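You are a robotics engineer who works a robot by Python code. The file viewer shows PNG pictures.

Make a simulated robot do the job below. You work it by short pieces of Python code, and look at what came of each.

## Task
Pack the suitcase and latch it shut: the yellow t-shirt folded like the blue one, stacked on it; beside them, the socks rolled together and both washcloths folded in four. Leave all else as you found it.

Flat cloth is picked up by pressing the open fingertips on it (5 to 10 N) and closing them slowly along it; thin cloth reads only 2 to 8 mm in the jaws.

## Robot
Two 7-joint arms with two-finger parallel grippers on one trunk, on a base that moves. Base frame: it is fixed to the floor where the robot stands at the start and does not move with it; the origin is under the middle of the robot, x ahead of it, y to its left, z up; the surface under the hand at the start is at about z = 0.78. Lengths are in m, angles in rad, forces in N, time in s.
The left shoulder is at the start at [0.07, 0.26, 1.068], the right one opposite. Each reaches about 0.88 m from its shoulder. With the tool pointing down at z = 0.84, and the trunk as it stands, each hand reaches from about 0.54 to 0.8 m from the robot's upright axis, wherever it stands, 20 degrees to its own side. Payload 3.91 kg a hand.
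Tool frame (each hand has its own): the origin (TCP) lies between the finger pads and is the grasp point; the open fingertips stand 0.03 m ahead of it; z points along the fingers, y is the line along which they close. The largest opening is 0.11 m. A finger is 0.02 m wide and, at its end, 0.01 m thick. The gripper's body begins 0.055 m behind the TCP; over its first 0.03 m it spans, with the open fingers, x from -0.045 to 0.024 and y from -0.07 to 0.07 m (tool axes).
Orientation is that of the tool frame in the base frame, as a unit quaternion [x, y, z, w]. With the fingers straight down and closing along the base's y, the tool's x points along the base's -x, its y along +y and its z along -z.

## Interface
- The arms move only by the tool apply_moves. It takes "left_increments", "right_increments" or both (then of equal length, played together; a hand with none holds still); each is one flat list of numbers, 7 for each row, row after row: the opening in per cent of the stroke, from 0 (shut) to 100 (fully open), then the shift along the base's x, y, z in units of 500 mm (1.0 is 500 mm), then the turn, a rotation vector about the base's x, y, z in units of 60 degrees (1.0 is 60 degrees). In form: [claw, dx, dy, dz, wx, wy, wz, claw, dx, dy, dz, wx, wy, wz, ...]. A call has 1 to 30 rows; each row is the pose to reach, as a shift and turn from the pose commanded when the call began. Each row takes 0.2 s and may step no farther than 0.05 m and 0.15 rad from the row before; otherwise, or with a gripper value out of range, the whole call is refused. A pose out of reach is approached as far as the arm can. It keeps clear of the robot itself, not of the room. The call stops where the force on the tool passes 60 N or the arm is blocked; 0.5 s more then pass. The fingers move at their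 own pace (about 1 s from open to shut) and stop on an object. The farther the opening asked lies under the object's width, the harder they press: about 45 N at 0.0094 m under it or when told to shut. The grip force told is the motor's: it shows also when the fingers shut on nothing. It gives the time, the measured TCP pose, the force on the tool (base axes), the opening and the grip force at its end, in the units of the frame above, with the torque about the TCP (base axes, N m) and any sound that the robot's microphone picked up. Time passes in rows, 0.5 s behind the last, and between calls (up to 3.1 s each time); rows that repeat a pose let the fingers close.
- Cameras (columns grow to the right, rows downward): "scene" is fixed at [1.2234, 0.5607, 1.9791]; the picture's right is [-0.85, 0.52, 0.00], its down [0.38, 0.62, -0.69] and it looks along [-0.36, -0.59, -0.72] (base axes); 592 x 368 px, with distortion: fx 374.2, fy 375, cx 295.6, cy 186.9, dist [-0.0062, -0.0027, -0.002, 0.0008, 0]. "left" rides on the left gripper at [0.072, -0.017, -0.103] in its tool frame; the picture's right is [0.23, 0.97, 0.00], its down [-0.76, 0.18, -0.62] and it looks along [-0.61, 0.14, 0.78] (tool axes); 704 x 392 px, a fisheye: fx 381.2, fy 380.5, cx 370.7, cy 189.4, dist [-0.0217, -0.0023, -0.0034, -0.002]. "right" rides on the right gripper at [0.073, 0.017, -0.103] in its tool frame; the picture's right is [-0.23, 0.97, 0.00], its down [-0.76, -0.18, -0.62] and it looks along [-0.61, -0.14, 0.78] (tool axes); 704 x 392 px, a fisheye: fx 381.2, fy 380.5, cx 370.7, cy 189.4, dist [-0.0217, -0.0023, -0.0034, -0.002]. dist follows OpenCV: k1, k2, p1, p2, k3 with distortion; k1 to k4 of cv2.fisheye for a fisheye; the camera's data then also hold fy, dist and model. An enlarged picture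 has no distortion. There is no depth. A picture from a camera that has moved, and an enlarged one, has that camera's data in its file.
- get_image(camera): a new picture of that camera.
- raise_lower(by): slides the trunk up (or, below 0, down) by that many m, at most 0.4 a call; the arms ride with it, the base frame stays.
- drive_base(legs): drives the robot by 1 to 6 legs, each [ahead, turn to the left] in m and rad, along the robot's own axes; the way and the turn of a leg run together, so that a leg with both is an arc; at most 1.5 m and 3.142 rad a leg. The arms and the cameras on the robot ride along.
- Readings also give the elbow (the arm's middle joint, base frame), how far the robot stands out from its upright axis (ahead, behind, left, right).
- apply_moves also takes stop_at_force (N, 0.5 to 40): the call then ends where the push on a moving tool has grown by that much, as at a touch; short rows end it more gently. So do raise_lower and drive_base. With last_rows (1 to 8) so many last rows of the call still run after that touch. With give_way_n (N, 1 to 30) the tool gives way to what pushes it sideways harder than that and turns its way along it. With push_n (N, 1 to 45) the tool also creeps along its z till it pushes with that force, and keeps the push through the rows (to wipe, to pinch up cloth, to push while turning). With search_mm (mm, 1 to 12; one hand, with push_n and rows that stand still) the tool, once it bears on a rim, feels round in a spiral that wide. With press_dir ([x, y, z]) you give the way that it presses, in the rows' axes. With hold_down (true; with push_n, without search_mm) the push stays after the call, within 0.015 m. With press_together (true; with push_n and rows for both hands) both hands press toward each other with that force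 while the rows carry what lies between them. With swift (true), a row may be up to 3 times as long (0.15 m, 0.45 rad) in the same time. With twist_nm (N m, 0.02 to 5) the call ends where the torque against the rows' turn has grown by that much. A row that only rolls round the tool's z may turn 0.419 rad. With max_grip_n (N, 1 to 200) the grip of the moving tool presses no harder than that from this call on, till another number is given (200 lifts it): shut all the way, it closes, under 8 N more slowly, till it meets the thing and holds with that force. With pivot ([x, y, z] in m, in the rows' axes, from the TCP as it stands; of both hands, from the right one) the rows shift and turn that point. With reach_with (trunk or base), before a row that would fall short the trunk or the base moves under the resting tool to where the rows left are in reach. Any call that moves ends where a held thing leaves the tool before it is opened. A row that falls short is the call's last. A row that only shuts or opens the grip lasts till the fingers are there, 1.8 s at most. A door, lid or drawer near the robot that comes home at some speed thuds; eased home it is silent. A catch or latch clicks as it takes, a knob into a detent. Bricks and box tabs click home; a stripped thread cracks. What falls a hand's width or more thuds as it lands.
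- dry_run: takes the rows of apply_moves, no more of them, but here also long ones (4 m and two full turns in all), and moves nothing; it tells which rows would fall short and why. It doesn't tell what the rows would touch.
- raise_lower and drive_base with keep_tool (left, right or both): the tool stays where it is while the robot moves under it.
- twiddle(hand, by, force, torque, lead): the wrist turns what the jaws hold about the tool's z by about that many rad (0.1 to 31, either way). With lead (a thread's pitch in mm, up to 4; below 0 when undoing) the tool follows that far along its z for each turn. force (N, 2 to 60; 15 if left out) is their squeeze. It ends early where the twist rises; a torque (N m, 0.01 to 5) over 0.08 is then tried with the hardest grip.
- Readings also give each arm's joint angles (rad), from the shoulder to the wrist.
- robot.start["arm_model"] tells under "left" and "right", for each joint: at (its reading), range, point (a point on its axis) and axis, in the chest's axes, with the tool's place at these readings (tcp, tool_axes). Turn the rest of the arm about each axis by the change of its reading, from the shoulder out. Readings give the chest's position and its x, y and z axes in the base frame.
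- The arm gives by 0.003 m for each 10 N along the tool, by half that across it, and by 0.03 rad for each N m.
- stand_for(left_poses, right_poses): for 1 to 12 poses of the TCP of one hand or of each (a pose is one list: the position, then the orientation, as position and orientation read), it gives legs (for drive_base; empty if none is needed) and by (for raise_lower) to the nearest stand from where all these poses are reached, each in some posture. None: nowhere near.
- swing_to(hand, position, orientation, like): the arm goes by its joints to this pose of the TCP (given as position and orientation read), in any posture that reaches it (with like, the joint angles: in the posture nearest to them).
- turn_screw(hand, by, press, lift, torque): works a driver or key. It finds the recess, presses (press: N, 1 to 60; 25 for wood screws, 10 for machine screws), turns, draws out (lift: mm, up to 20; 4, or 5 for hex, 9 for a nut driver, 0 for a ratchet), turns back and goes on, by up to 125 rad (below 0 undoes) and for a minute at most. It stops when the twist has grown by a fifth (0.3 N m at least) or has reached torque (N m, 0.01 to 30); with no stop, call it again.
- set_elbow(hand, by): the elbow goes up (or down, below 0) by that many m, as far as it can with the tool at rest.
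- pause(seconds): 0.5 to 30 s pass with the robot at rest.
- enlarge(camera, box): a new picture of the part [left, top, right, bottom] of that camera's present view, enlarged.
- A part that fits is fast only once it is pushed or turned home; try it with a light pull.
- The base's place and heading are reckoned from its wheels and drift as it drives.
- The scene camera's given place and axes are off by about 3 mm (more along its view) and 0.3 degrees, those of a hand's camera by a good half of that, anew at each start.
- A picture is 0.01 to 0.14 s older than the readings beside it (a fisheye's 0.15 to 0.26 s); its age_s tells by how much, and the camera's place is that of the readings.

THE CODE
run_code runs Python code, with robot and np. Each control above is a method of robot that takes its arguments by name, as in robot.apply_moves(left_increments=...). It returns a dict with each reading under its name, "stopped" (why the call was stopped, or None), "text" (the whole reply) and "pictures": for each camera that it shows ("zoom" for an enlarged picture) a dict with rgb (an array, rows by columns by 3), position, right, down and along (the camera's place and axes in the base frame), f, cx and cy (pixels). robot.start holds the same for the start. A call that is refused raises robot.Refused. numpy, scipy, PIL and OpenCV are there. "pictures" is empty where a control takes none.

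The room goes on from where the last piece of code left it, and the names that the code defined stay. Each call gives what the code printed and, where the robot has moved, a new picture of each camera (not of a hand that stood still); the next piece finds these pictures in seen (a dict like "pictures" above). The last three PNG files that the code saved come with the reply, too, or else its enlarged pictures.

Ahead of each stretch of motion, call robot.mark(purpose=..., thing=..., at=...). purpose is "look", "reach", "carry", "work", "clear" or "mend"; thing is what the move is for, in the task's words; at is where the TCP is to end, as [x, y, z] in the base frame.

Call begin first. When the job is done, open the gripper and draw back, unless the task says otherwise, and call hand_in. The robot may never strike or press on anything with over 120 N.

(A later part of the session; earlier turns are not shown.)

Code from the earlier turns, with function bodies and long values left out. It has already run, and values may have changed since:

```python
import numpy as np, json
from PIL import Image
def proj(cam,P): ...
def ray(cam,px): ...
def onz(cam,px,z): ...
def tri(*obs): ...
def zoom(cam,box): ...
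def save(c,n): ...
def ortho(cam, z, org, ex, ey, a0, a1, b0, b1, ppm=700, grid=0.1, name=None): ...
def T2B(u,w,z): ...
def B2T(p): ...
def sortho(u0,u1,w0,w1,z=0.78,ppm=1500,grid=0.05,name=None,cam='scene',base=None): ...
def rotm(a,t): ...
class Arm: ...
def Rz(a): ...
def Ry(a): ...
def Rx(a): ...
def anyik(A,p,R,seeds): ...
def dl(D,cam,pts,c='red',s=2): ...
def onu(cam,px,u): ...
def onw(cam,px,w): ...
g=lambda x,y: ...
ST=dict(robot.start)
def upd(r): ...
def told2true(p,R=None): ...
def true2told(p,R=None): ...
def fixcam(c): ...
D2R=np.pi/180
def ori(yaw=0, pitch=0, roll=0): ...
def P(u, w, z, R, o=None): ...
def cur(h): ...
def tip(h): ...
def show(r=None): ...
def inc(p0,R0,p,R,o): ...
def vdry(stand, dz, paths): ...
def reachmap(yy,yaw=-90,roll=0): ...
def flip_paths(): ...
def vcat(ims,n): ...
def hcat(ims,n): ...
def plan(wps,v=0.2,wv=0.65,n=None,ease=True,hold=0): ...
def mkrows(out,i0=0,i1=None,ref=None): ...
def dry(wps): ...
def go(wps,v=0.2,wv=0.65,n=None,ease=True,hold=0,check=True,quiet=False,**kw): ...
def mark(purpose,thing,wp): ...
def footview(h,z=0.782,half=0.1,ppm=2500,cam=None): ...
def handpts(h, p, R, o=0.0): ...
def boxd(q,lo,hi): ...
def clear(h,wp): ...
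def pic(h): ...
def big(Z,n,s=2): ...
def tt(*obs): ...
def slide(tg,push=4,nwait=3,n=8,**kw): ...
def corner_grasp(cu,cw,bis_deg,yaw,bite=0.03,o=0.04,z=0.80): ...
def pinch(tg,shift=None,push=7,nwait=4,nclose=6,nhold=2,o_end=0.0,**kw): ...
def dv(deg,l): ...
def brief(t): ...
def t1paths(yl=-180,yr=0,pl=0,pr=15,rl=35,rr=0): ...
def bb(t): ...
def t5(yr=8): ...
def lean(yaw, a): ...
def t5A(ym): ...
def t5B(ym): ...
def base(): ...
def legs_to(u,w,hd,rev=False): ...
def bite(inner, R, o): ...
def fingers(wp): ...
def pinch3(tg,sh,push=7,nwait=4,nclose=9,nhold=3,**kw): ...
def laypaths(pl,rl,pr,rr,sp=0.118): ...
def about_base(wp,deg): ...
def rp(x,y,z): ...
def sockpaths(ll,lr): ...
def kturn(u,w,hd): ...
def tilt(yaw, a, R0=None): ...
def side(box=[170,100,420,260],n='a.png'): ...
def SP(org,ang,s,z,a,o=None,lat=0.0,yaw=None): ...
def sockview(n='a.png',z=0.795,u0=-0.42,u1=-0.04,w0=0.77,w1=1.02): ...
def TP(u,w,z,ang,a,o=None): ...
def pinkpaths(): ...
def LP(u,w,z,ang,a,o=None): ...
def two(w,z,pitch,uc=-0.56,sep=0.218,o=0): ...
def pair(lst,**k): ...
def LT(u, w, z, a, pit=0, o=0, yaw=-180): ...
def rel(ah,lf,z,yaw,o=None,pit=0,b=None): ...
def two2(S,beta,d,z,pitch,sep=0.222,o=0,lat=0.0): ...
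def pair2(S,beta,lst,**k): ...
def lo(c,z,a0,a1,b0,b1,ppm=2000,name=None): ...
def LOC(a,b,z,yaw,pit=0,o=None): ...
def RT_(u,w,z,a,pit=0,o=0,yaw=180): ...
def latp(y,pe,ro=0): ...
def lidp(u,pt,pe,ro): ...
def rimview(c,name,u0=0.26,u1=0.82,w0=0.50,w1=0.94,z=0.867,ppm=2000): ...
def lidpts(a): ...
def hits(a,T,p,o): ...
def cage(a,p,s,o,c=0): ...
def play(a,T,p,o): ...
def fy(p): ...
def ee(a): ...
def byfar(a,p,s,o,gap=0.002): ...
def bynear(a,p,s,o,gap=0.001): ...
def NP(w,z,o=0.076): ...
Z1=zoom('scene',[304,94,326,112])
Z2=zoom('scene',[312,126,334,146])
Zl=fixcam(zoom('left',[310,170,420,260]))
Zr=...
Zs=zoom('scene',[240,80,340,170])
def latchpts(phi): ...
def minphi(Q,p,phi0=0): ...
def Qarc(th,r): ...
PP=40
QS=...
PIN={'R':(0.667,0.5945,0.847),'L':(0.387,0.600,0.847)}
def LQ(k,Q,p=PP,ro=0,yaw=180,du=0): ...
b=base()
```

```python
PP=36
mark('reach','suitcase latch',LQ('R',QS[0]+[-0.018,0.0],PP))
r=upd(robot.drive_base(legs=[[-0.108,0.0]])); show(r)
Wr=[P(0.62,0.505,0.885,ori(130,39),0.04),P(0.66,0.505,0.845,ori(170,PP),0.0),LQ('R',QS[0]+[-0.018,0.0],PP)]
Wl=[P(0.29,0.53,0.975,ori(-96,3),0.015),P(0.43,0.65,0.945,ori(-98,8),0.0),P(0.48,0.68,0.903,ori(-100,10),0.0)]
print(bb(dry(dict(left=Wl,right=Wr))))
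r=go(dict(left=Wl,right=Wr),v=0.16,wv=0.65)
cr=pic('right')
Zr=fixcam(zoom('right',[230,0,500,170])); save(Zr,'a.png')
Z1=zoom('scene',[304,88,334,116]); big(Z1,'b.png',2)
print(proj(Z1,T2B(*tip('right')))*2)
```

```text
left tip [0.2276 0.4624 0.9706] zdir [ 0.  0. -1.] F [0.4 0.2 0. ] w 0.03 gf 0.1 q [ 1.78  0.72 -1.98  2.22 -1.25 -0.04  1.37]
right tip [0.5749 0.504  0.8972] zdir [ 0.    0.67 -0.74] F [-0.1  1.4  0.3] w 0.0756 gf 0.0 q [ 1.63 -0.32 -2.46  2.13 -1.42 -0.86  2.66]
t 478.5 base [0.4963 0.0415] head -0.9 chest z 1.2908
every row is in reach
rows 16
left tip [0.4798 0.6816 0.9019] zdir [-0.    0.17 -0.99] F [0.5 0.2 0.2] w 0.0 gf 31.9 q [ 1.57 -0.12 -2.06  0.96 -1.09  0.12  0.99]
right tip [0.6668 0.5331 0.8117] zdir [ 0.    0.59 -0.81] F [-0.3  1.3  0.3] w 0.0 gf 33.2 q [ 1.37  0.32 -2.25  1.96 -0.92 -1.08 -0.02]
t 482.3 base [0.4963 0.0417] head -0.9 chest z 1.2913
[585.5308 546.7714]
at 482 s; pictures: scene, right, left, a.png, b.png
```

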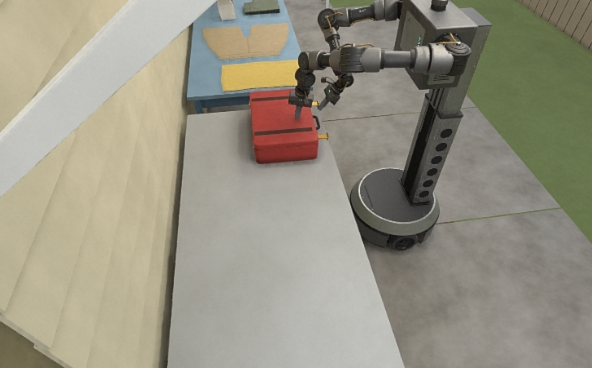

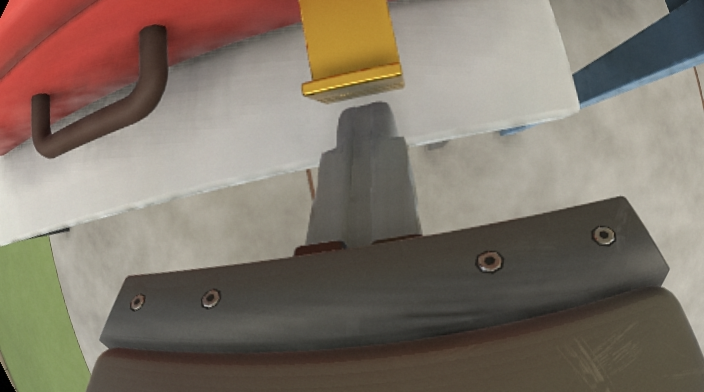

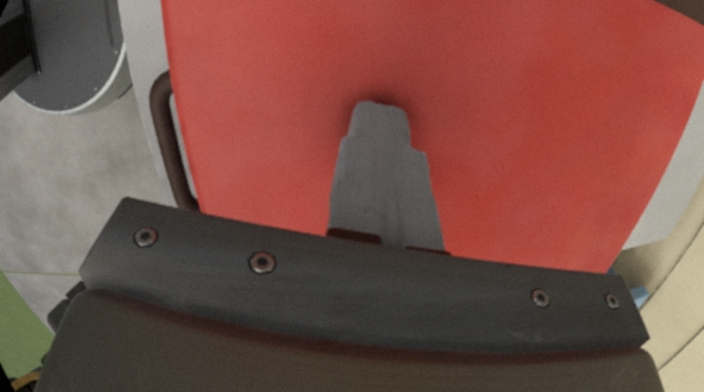

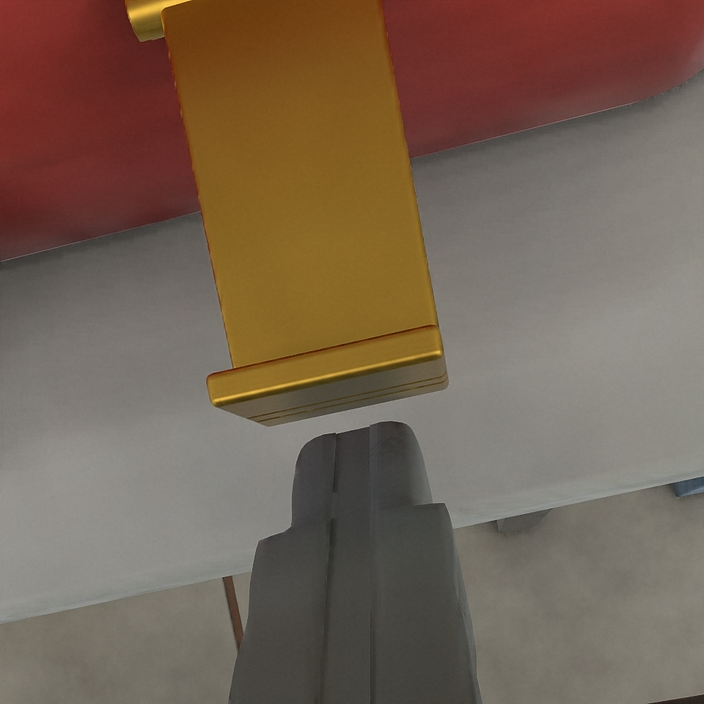

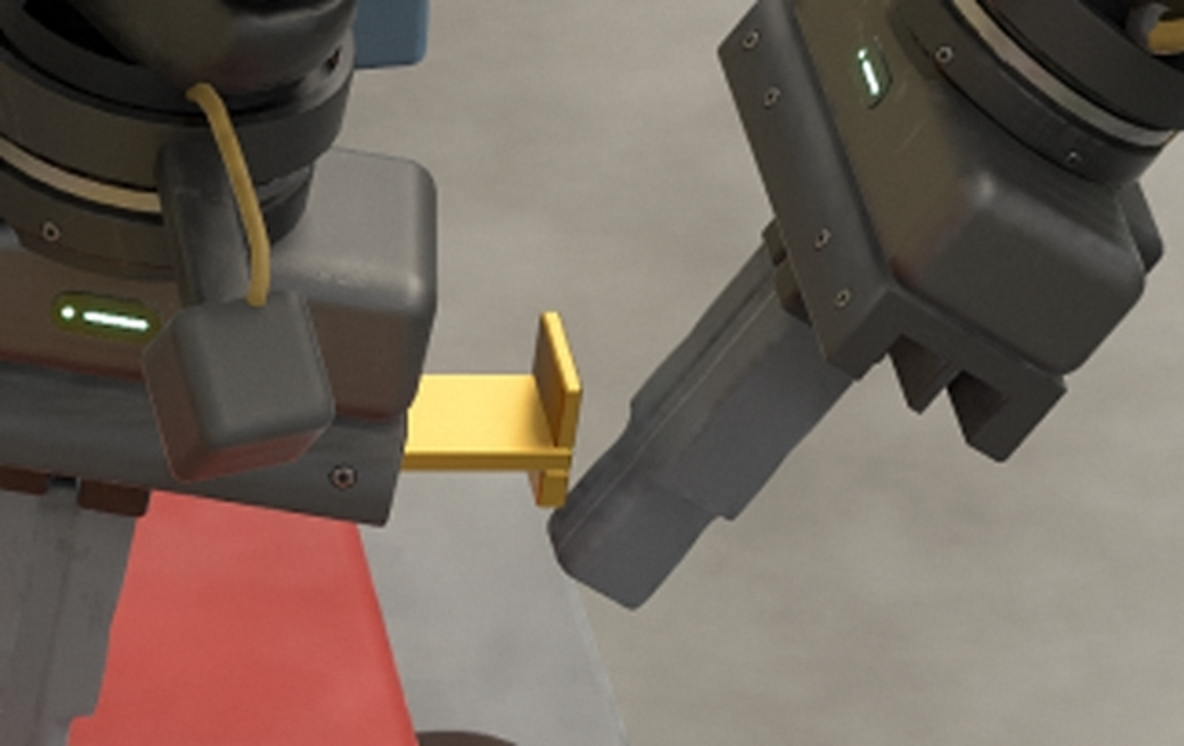

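```python
for z in(0.859,0.862): print(z,B2T(onz(Zr,(211,404),z)).round(4),B2T(onz(Zr,(444,354),z)).round(4))
for z in(0.833,0.836): print('tab',z,B2T(onz(Zr,(268,427),z)).round(4),B2T(onz(Zr,(449,388),z)).round(4))
print('pin',B2T(onz(Zr,(131,15),0.847)).round(4),B2T(onz(Zr,(160,10),0.85)).round(4))
print(tt((Zr,(211,404)),(Z1,g(580,390))),tt((Zr,(268,427)),(Z1,g(563,505))),tt((Zr,(444,354)),(Z1,g(556,313))))
print('foot',B2T(onz(Zr,(10,260),0.783)).round(4),B2T(onz(Zr,(500,138),0.783)).round(4))
```

```text
0.859 [0.6564 0.5388 0.859 ] [0.6851 0.5385 0.859 ]
0.862 [0.6572 0.538  0.862 ] [0.685  0.5377 0.862 ]
tab 0.833 [0.6573 0.5403 0.833 ] [0.685  0.5402 0.833 ]
tab 0.836 [0.6579 0.5396 0.836 ] [0.685  0.5395 0.836 ]
pin [0.6524 0.5948 0.847 ] [0.6572 0.5922 0.85  ]
(array([0.6557, 0.5389, 0.8567]), array([0.0004, 0.0004])) (array([0.6565, 0.5408, 0.8295]), array([0.0003, 0.0003])) (array([0.6848, 0.5385, 0.8557]), array([0.0008, 0.0008]))
foot [0.5975 0.5984 0.783 ] [0.704  0.5974 0.783 ]
at 482 s; pictures: none, as the robot has not moved
```

```python
PIN={'R':(0.671,0.5925,0.8445),'L':(0.391,0.598,0.8445)}
p_,R_=cur('left')
mark('work','suitcase lid',P(0.48,0.683,0.892,ori(-100,10)))
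r=upd(robot.apply_moves(**mkrows({'left':[(p_,R_,0.0)]*6}),push_n=20,hold_down=True)); show(r)
mark('work','suitcase latch',LQ('R',QS[-1],PP))
r=go(dict(right=[LQ('R',Q,PP) for Q in QS[:5]]),v=0.06); print(r.get('heard'))
if np.linalg.norm(ST['right_contact_force'])<10:
    r=go(dict(right=[LQ('R',Q,PP) for Q in QS[5:]+[QS[-1]+[0.004,0]]]),v=0.022,stop_at_force=14); print(r.get('heard'))
Z1=zoom('scene',[300,86,330,114]); big(Z1,'b.png',2)
Zr=fixcam(zoom('right',[230,0,500,200])); save(Zr,'a.png')
```

```text
left tip [0.4804 0.682  0.899 ] zdir [-0.    0.17 -0.99] F [-3.1 -5.2 18.7] w 0.0 gf 31.6 q [ 1.56 -0.13 -2.07  0.93 -1.08  0.12  0.97]
right tip [0.6668 0.5312 0.8124] zdir [ 0.    0.59 -0.81] F [-0.   1.3  0.3] w 0.0 gf 34.4 q [ 1.37  0.32 -2.25  1.96 -0.91 -1.08 -0.02]
t 483.7 base [0.4963 0.0417] head -0.9 chest z 1.2913
rows 9
left tip [0.4805 0.6822 0.899 ] zdir [ 0.    0.17 -0.99] F [-3.2 -5.3 20.2] w 0.0 gf 32.1 q [ 1.56 -0.13 -2.07  0.93 -1.08  0.12  0.97]
right tip [0.671  0.5612 0.8623] zdir [ 0.    0.59 -0.81] F [-0.1  1.2  0.1] w 0.0 gf 34.6 q [ 1.4   0.41 -2.06  2.   -1.09 -0.99 -0.05]
t 486.5 base [0.4963 0.0417] head -0.9 chest z 1.2908
None
rows 9
left tip [0.4805 0.6822 0.8991] zdir [-0.    0.17 -0.98] F [-2.9 -3.3 18.4] w 0.0 gf 31.9 q [ 1.56 -0.13 -2.07  0.93 -1.08  0.12  0.97]
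right tip [0.6714 0.5825 0.8756] zdir [ 0.    0.59 -0.81] F [-0.1 -5.6  0.3] w 0.0 gf 33.8 q [ 1.44  0.42 -2.03  1.96 -1.06 -0.92 -0.13]
t 488.5 base [0.4963 0.0417] head -0.9 chest z 1.2908
click
at 489 s; pictures: scene, right, b.png, a.png
```

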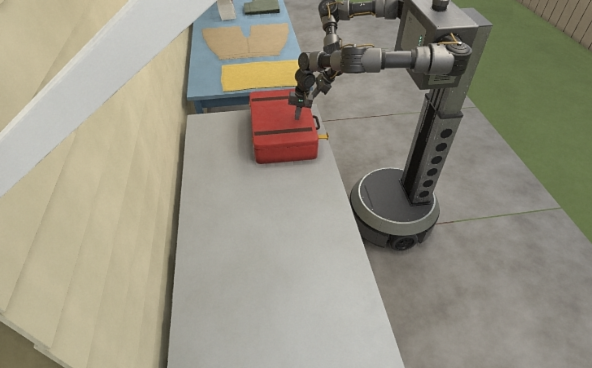

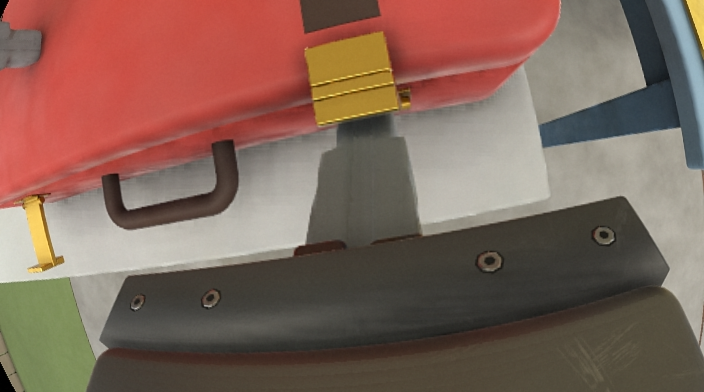

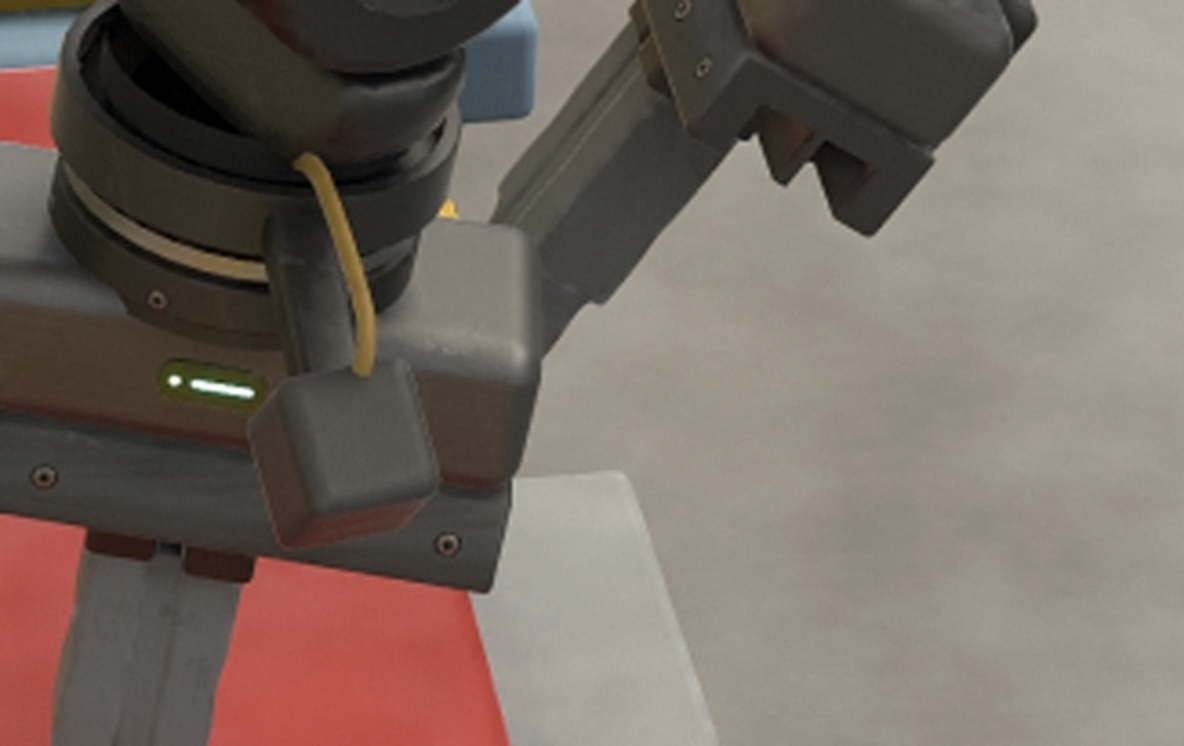

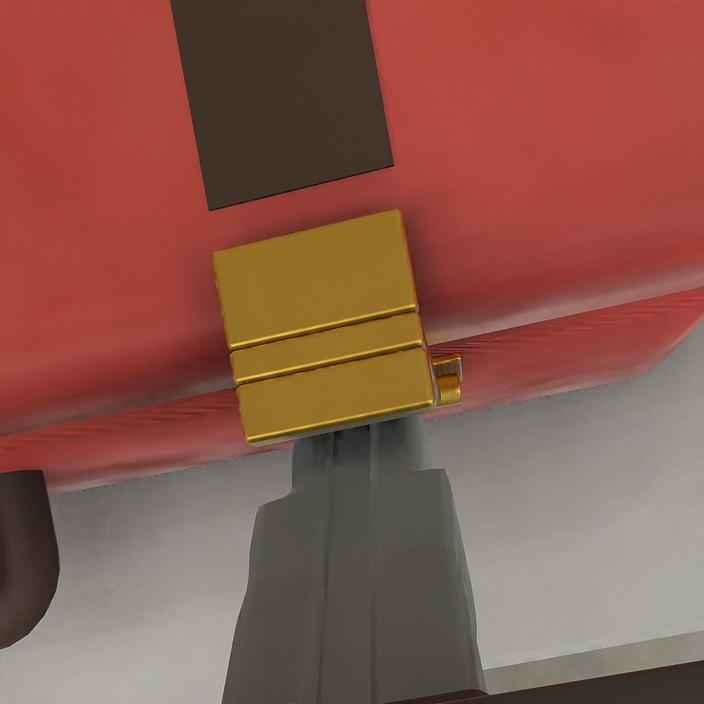

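```python
Zq=fixcam(zoom('right',[5,180,90,290]))
RO=-10
Wr=[P(0.668,0.555,0.875,ori(180,PP),0),P(0.60,0.525,0.868,ori(180,PP,-3),0),P(0.46,0.51,0.835,ori(180,PP,RO),0),LQ('L',QS[0]+[-0.021,0.0],PP,RO)]
print(bb(dry(dict(right=Wr+[LQ('L',Q,PP,RO) for Q in QS]))))
mark('reach','suitcase latch',Wr[-1])
r=go(dict(right=Wr),v=0.14)
Zr=fixcam(zoom('right',[230,0,500,170])); save(Zr,'a.png')
Z1=zoom('scene',[308,118,340,148]); big(Z1,'b.png',2)
```

```text
every row is in reach
rows 14
left tip [0.4805 0.6823 0.899 ] zdir [ 0.    0.17 -0.99] F [-2.6 -5.  19.8] w 0.0 gf 32.5 q [ 1.56 -0.13 -2.07  0.93 -1.08  0.12  0.97]
right tip [0.3903 0.5357 0.8088] zdir [-0.18  0.58 -0.8 ] F [0.3 1.1 0.2] w 0.0 gf 33.5 q [ 1.25 -0.22 -2.06  1.45 -0.95 -0.9  -0.04]
t 491.7 base [0.4963 0.0417] head -0.9 chest z 1.2908
at 492 s; pictures: scene, right, a.png, b.png
```

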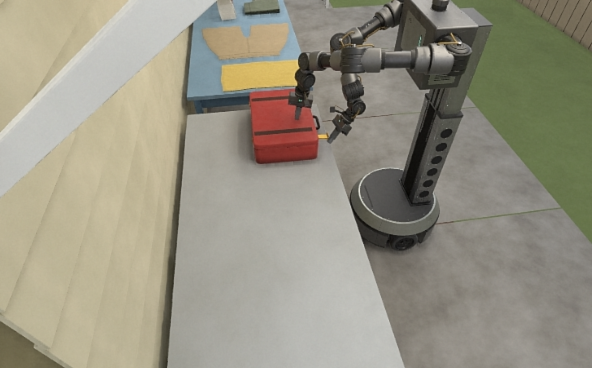

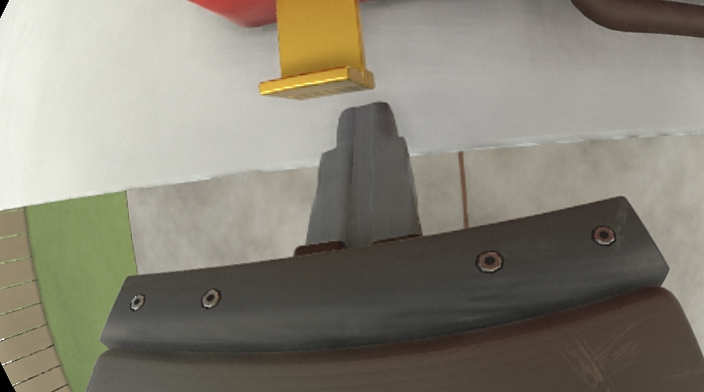

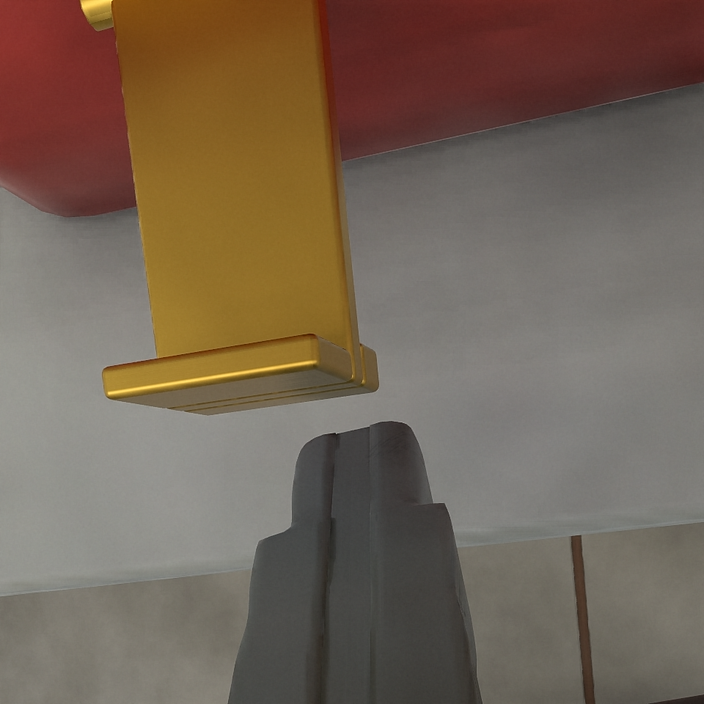

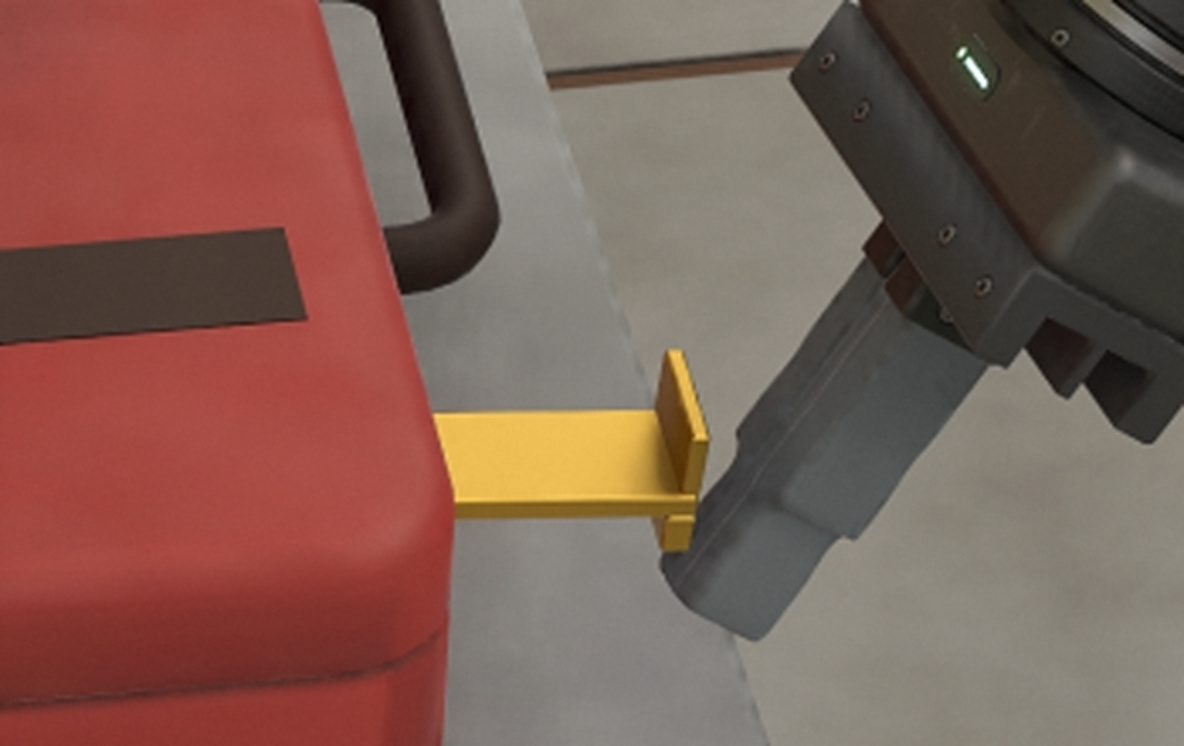

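```python
a=B2T(onz(Zr,(106,398),0.857)); b_=B2T(onz(Zr,(319,366),0.857)); print(a,b_,tt((Zr,(106,398)),(Z1,g(709,440))))
cu=(a[0]+b_[0])/2; cw=(a[1]+b_[1])/2+0.0532   # same offset from hook to pin as on the right latch
print(cu,cw)
assert abs(cu-0.391)<0.008 and abs(cw-0.598)<0.006
PIN['L']=(cu-0.002,cw,0.8445)
mark('work','suitcase latch',LQ('L',QS[-1],PP,RO))
r=go(dict(right=[LQ('L',Q,PP,RO) for Q in QS[:5]]),v=0.06); print(r.get('heard'))
if np.linalg.norm(ST['right_contact_force'])<10:
    r=go(dict(right=[LQ('L',Q,PP,RO) for Q in QS[5:]+[QS[-1]+[0.003,0]]]),v=0.022,stop_at_force=14); print(r.get('heard'))
Z1=zoom('scene',[300,112,335,146]); big(Z1,'b.png',2)
Zr=fixcam(zoom('right',[230,0,500,200])); save(Zr,'a.png')
```

```text
[0.3719 0.5435 0.857 ] [0.4004 0.5433 0.857 ] (array([0.3731, 0.5431, 0.859 ]), array([0.0001, 0.0001]))
0.3861667435554589 0.5966218560458342
rows 9
left tip [0.4806 0.6824 0.899 ] zdir [ 0.    0.17 -0.99] F [-2.5 -4.5 20.1] w 0.0 gf 31.4 q [ 1.56 -0.13 -2.07  0.93 -1.08  0.12  0.97]
right tip [0.3844 0.5632 0.864 ] zdir [-0.18  0.58 -0.8 ] F [ 0.   1.  -0.4] w 0.0 gf 34.1 q [ 1.31 -0.19 -1.9   1.48 -1.08 -0.85 -0.06]
t 494.0 base [0.4963 0.0417] head -0.9 chest z 1.2905
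None
rows 9
left tip [0.4806 0.6826 0.8991] zdir [ 0.    0.17 -0.98] F [-2.2 -2.2 18.1] w 0.0 gf 32.3 q [ 1.56 -0.13 -2.07  0.93 -1.08  0.12  0.97]
right tip [0.3838 0.5854 0.876 ] zdir [-0.17  0.57 -0.8 ] F [ 0.4 -6.7 -0.6] w 0.0 gf 34.1 q [ 1.34 -0.18 -1.88  1.42 -1.05 -0.79 -0.13]
t 496.2 base [0.4962 0.0417] head -0.9 chest z 1.2904
click
at 496 s; pictures: scene, right, b.png, a.png
```

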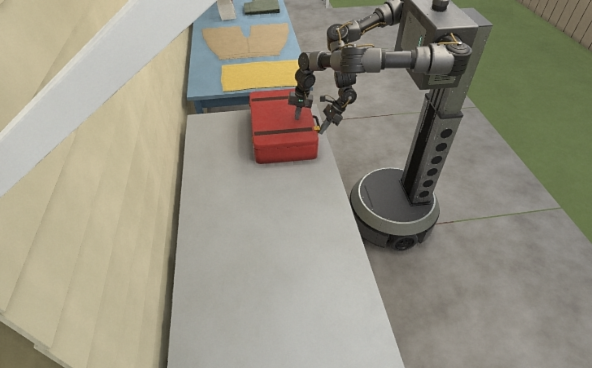

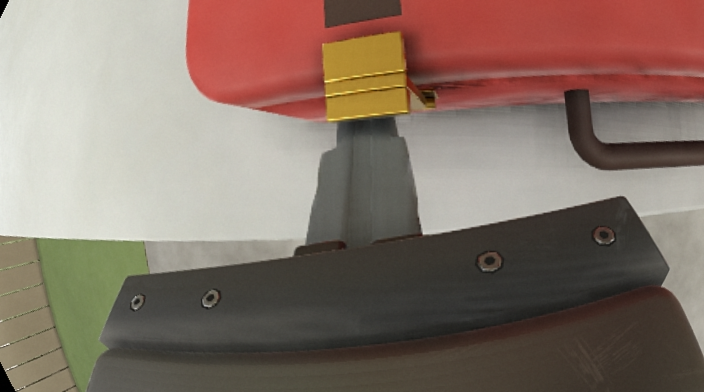

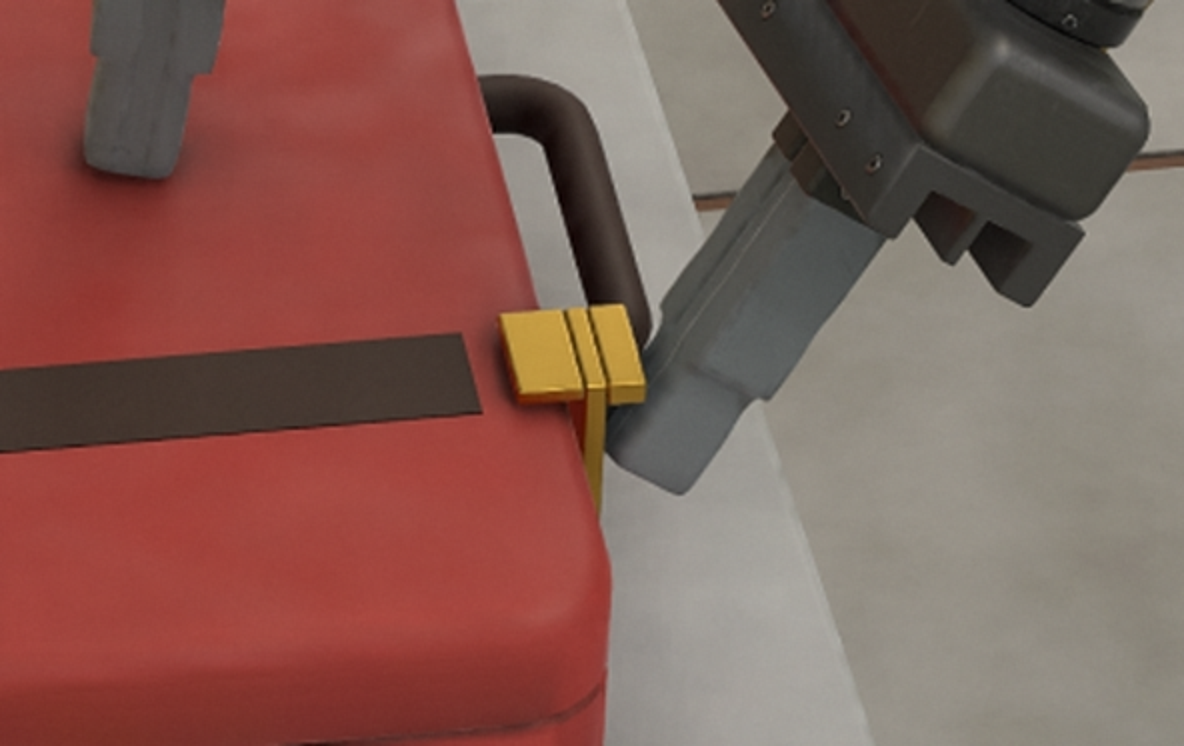

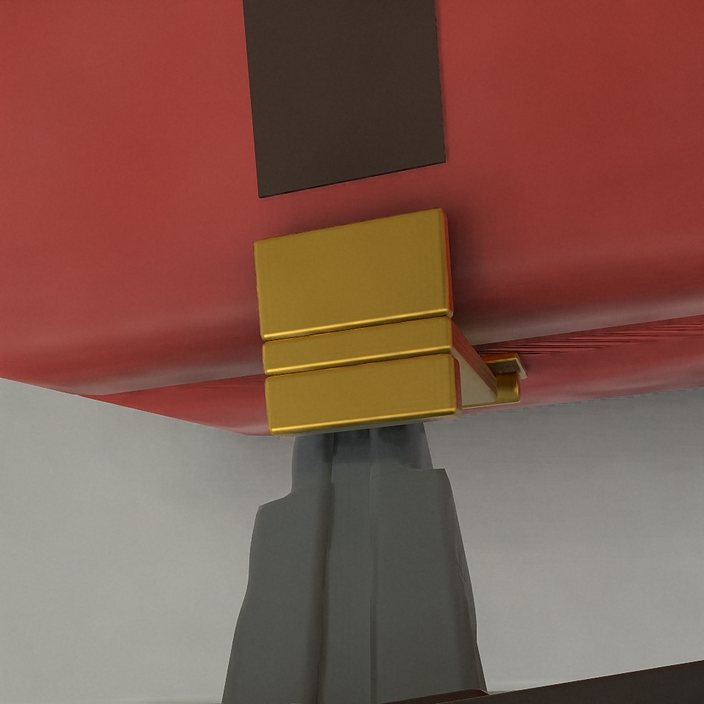

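```python
Wr=[P(0.386,0.55,0.878,ori(180,PP,RO),0.0),P(0.52,0.50,0.94,ori(175,24,-5),0.05),P(0.70,0.47,1.01,ori(165,10),0.10)]
Wl=[P(0.478,0.676,0.93,ori(-100,10),0.0),P(0.38,0.60,0.985,ori(-105,8),0.05),P(0.28,0.48,1.02,ori(-110,5),0.10)]
print(bb(dry(dict(left=Wl,right=Wr))))
mark('clear','suitcase',Wr[-1])
r=go(dict(left=Wl,right=Wr),v=0.16); print(r.get('heard'))
Z1=zoom('scene',[240,80,340,170]); big(Z1,'b.png',2)
Z2=zoom('scene',[298,88,326,108]); Z3=zoom('scene',[304,118,332,138]); hcat([Image.fromarray(Z2['rgb']),Image.fromarray(Z3['rgb'])],'a.png')
```

```text
every row is in reach
rows 14
left tip [0.2798 0.4815 1.01  ] zdir [ 0.    0.08 -1.  ] F [ 0.5  0.2 -0.1] w 0.1 gf 0.1 q [ 1.88  0.57 -1.96  2.25 -1.24 -0.02  1.3 ]
right tip [0.7004 0.4736 1.0095] zdir [ 0.    0.18 -0.98] F [-0.2  0.5  0. ] w 0.0997 gf 0.1 q [ 1.89  0.5  -1.99  2.34 -1.23 -0.15  0.47]
t 500.2 base [0.4963 0.0417] head -0.9 chest z 1.2915
None
at 500 s; pictures: scene, right, left, b.png, a.png
```

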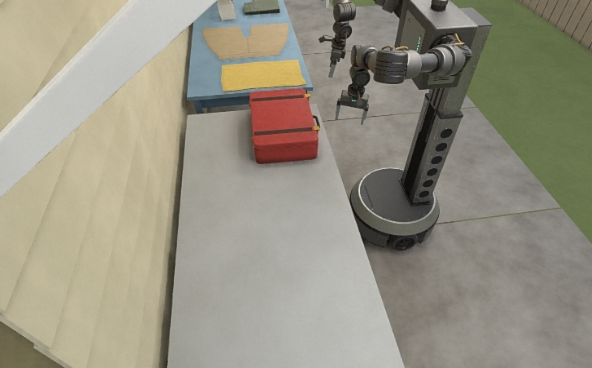

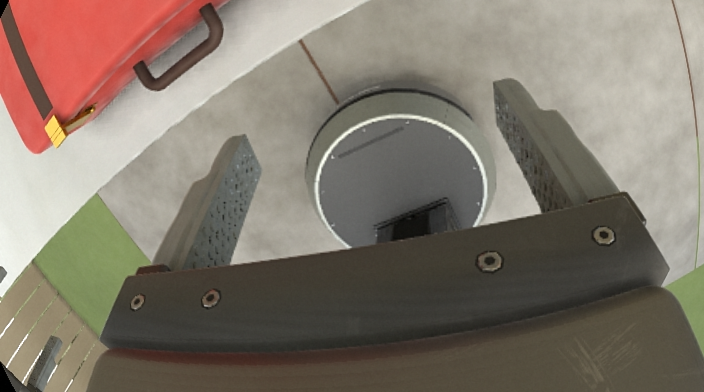

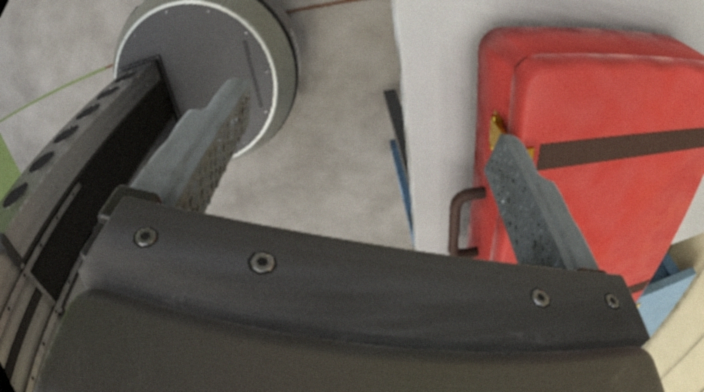

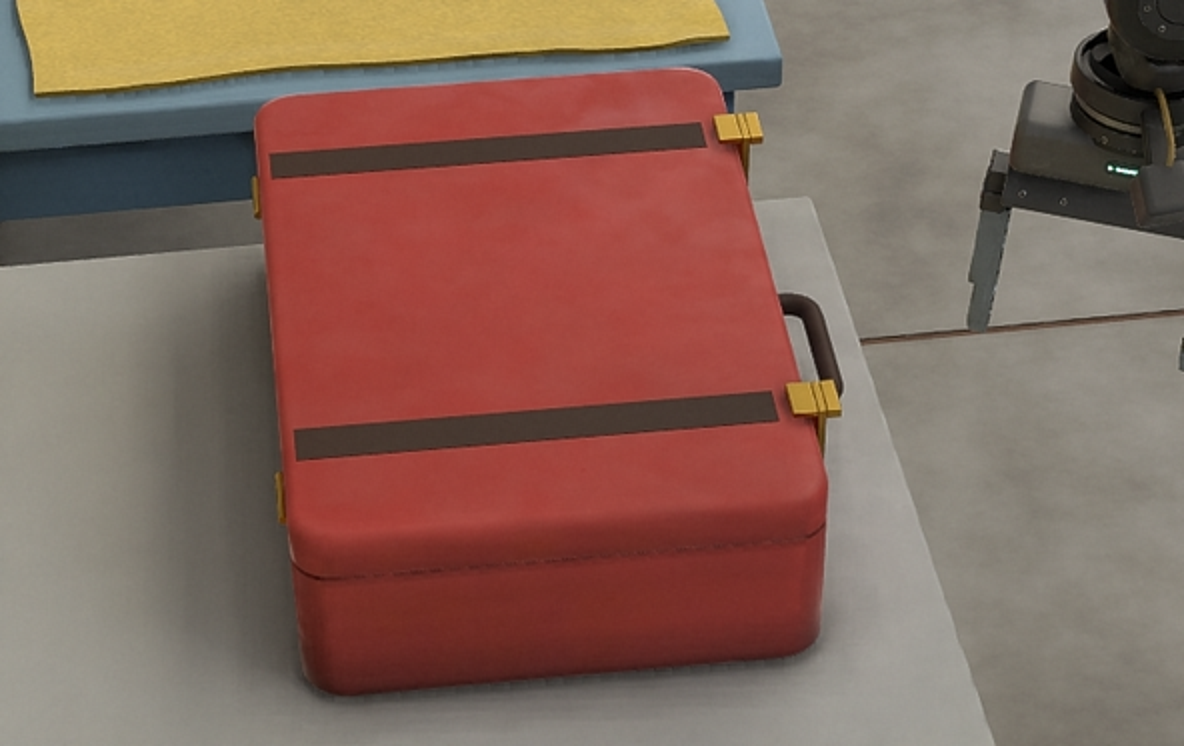

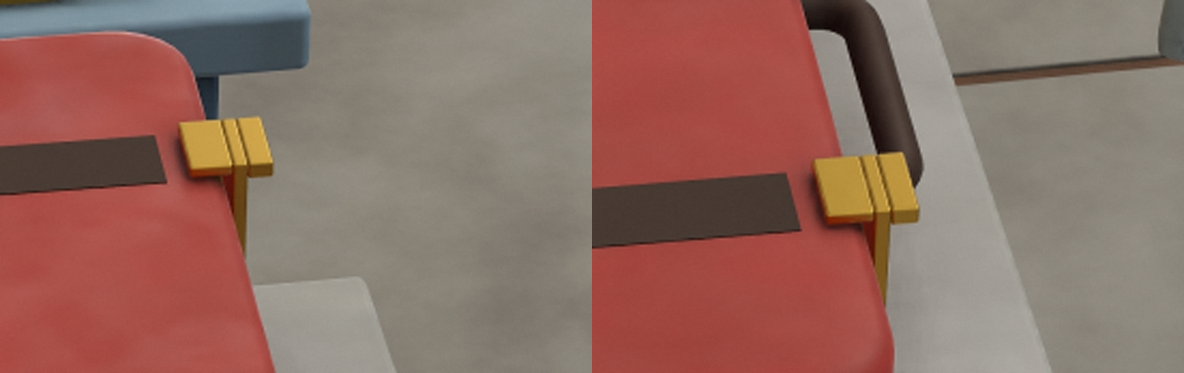

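```python
now=robot.get_image(camera='scene')['pictures']['scene']
st=robot.start['pictures']['scene']
hcat([Image.fromarray(st['rgb']),Image.fromarray(now['rgb'])],'a.png')
```

```text
at 500 s; pictures: a.png
```

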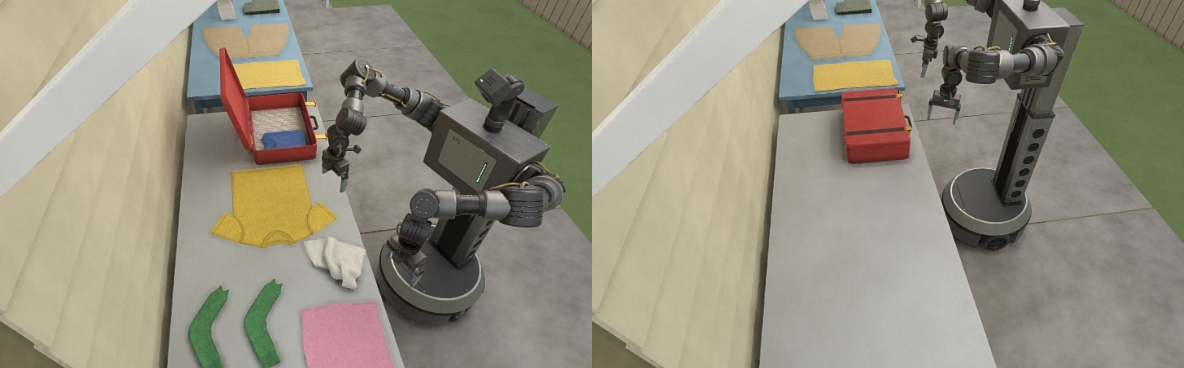

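Request:
hand_in()

```text
Handed in.
```

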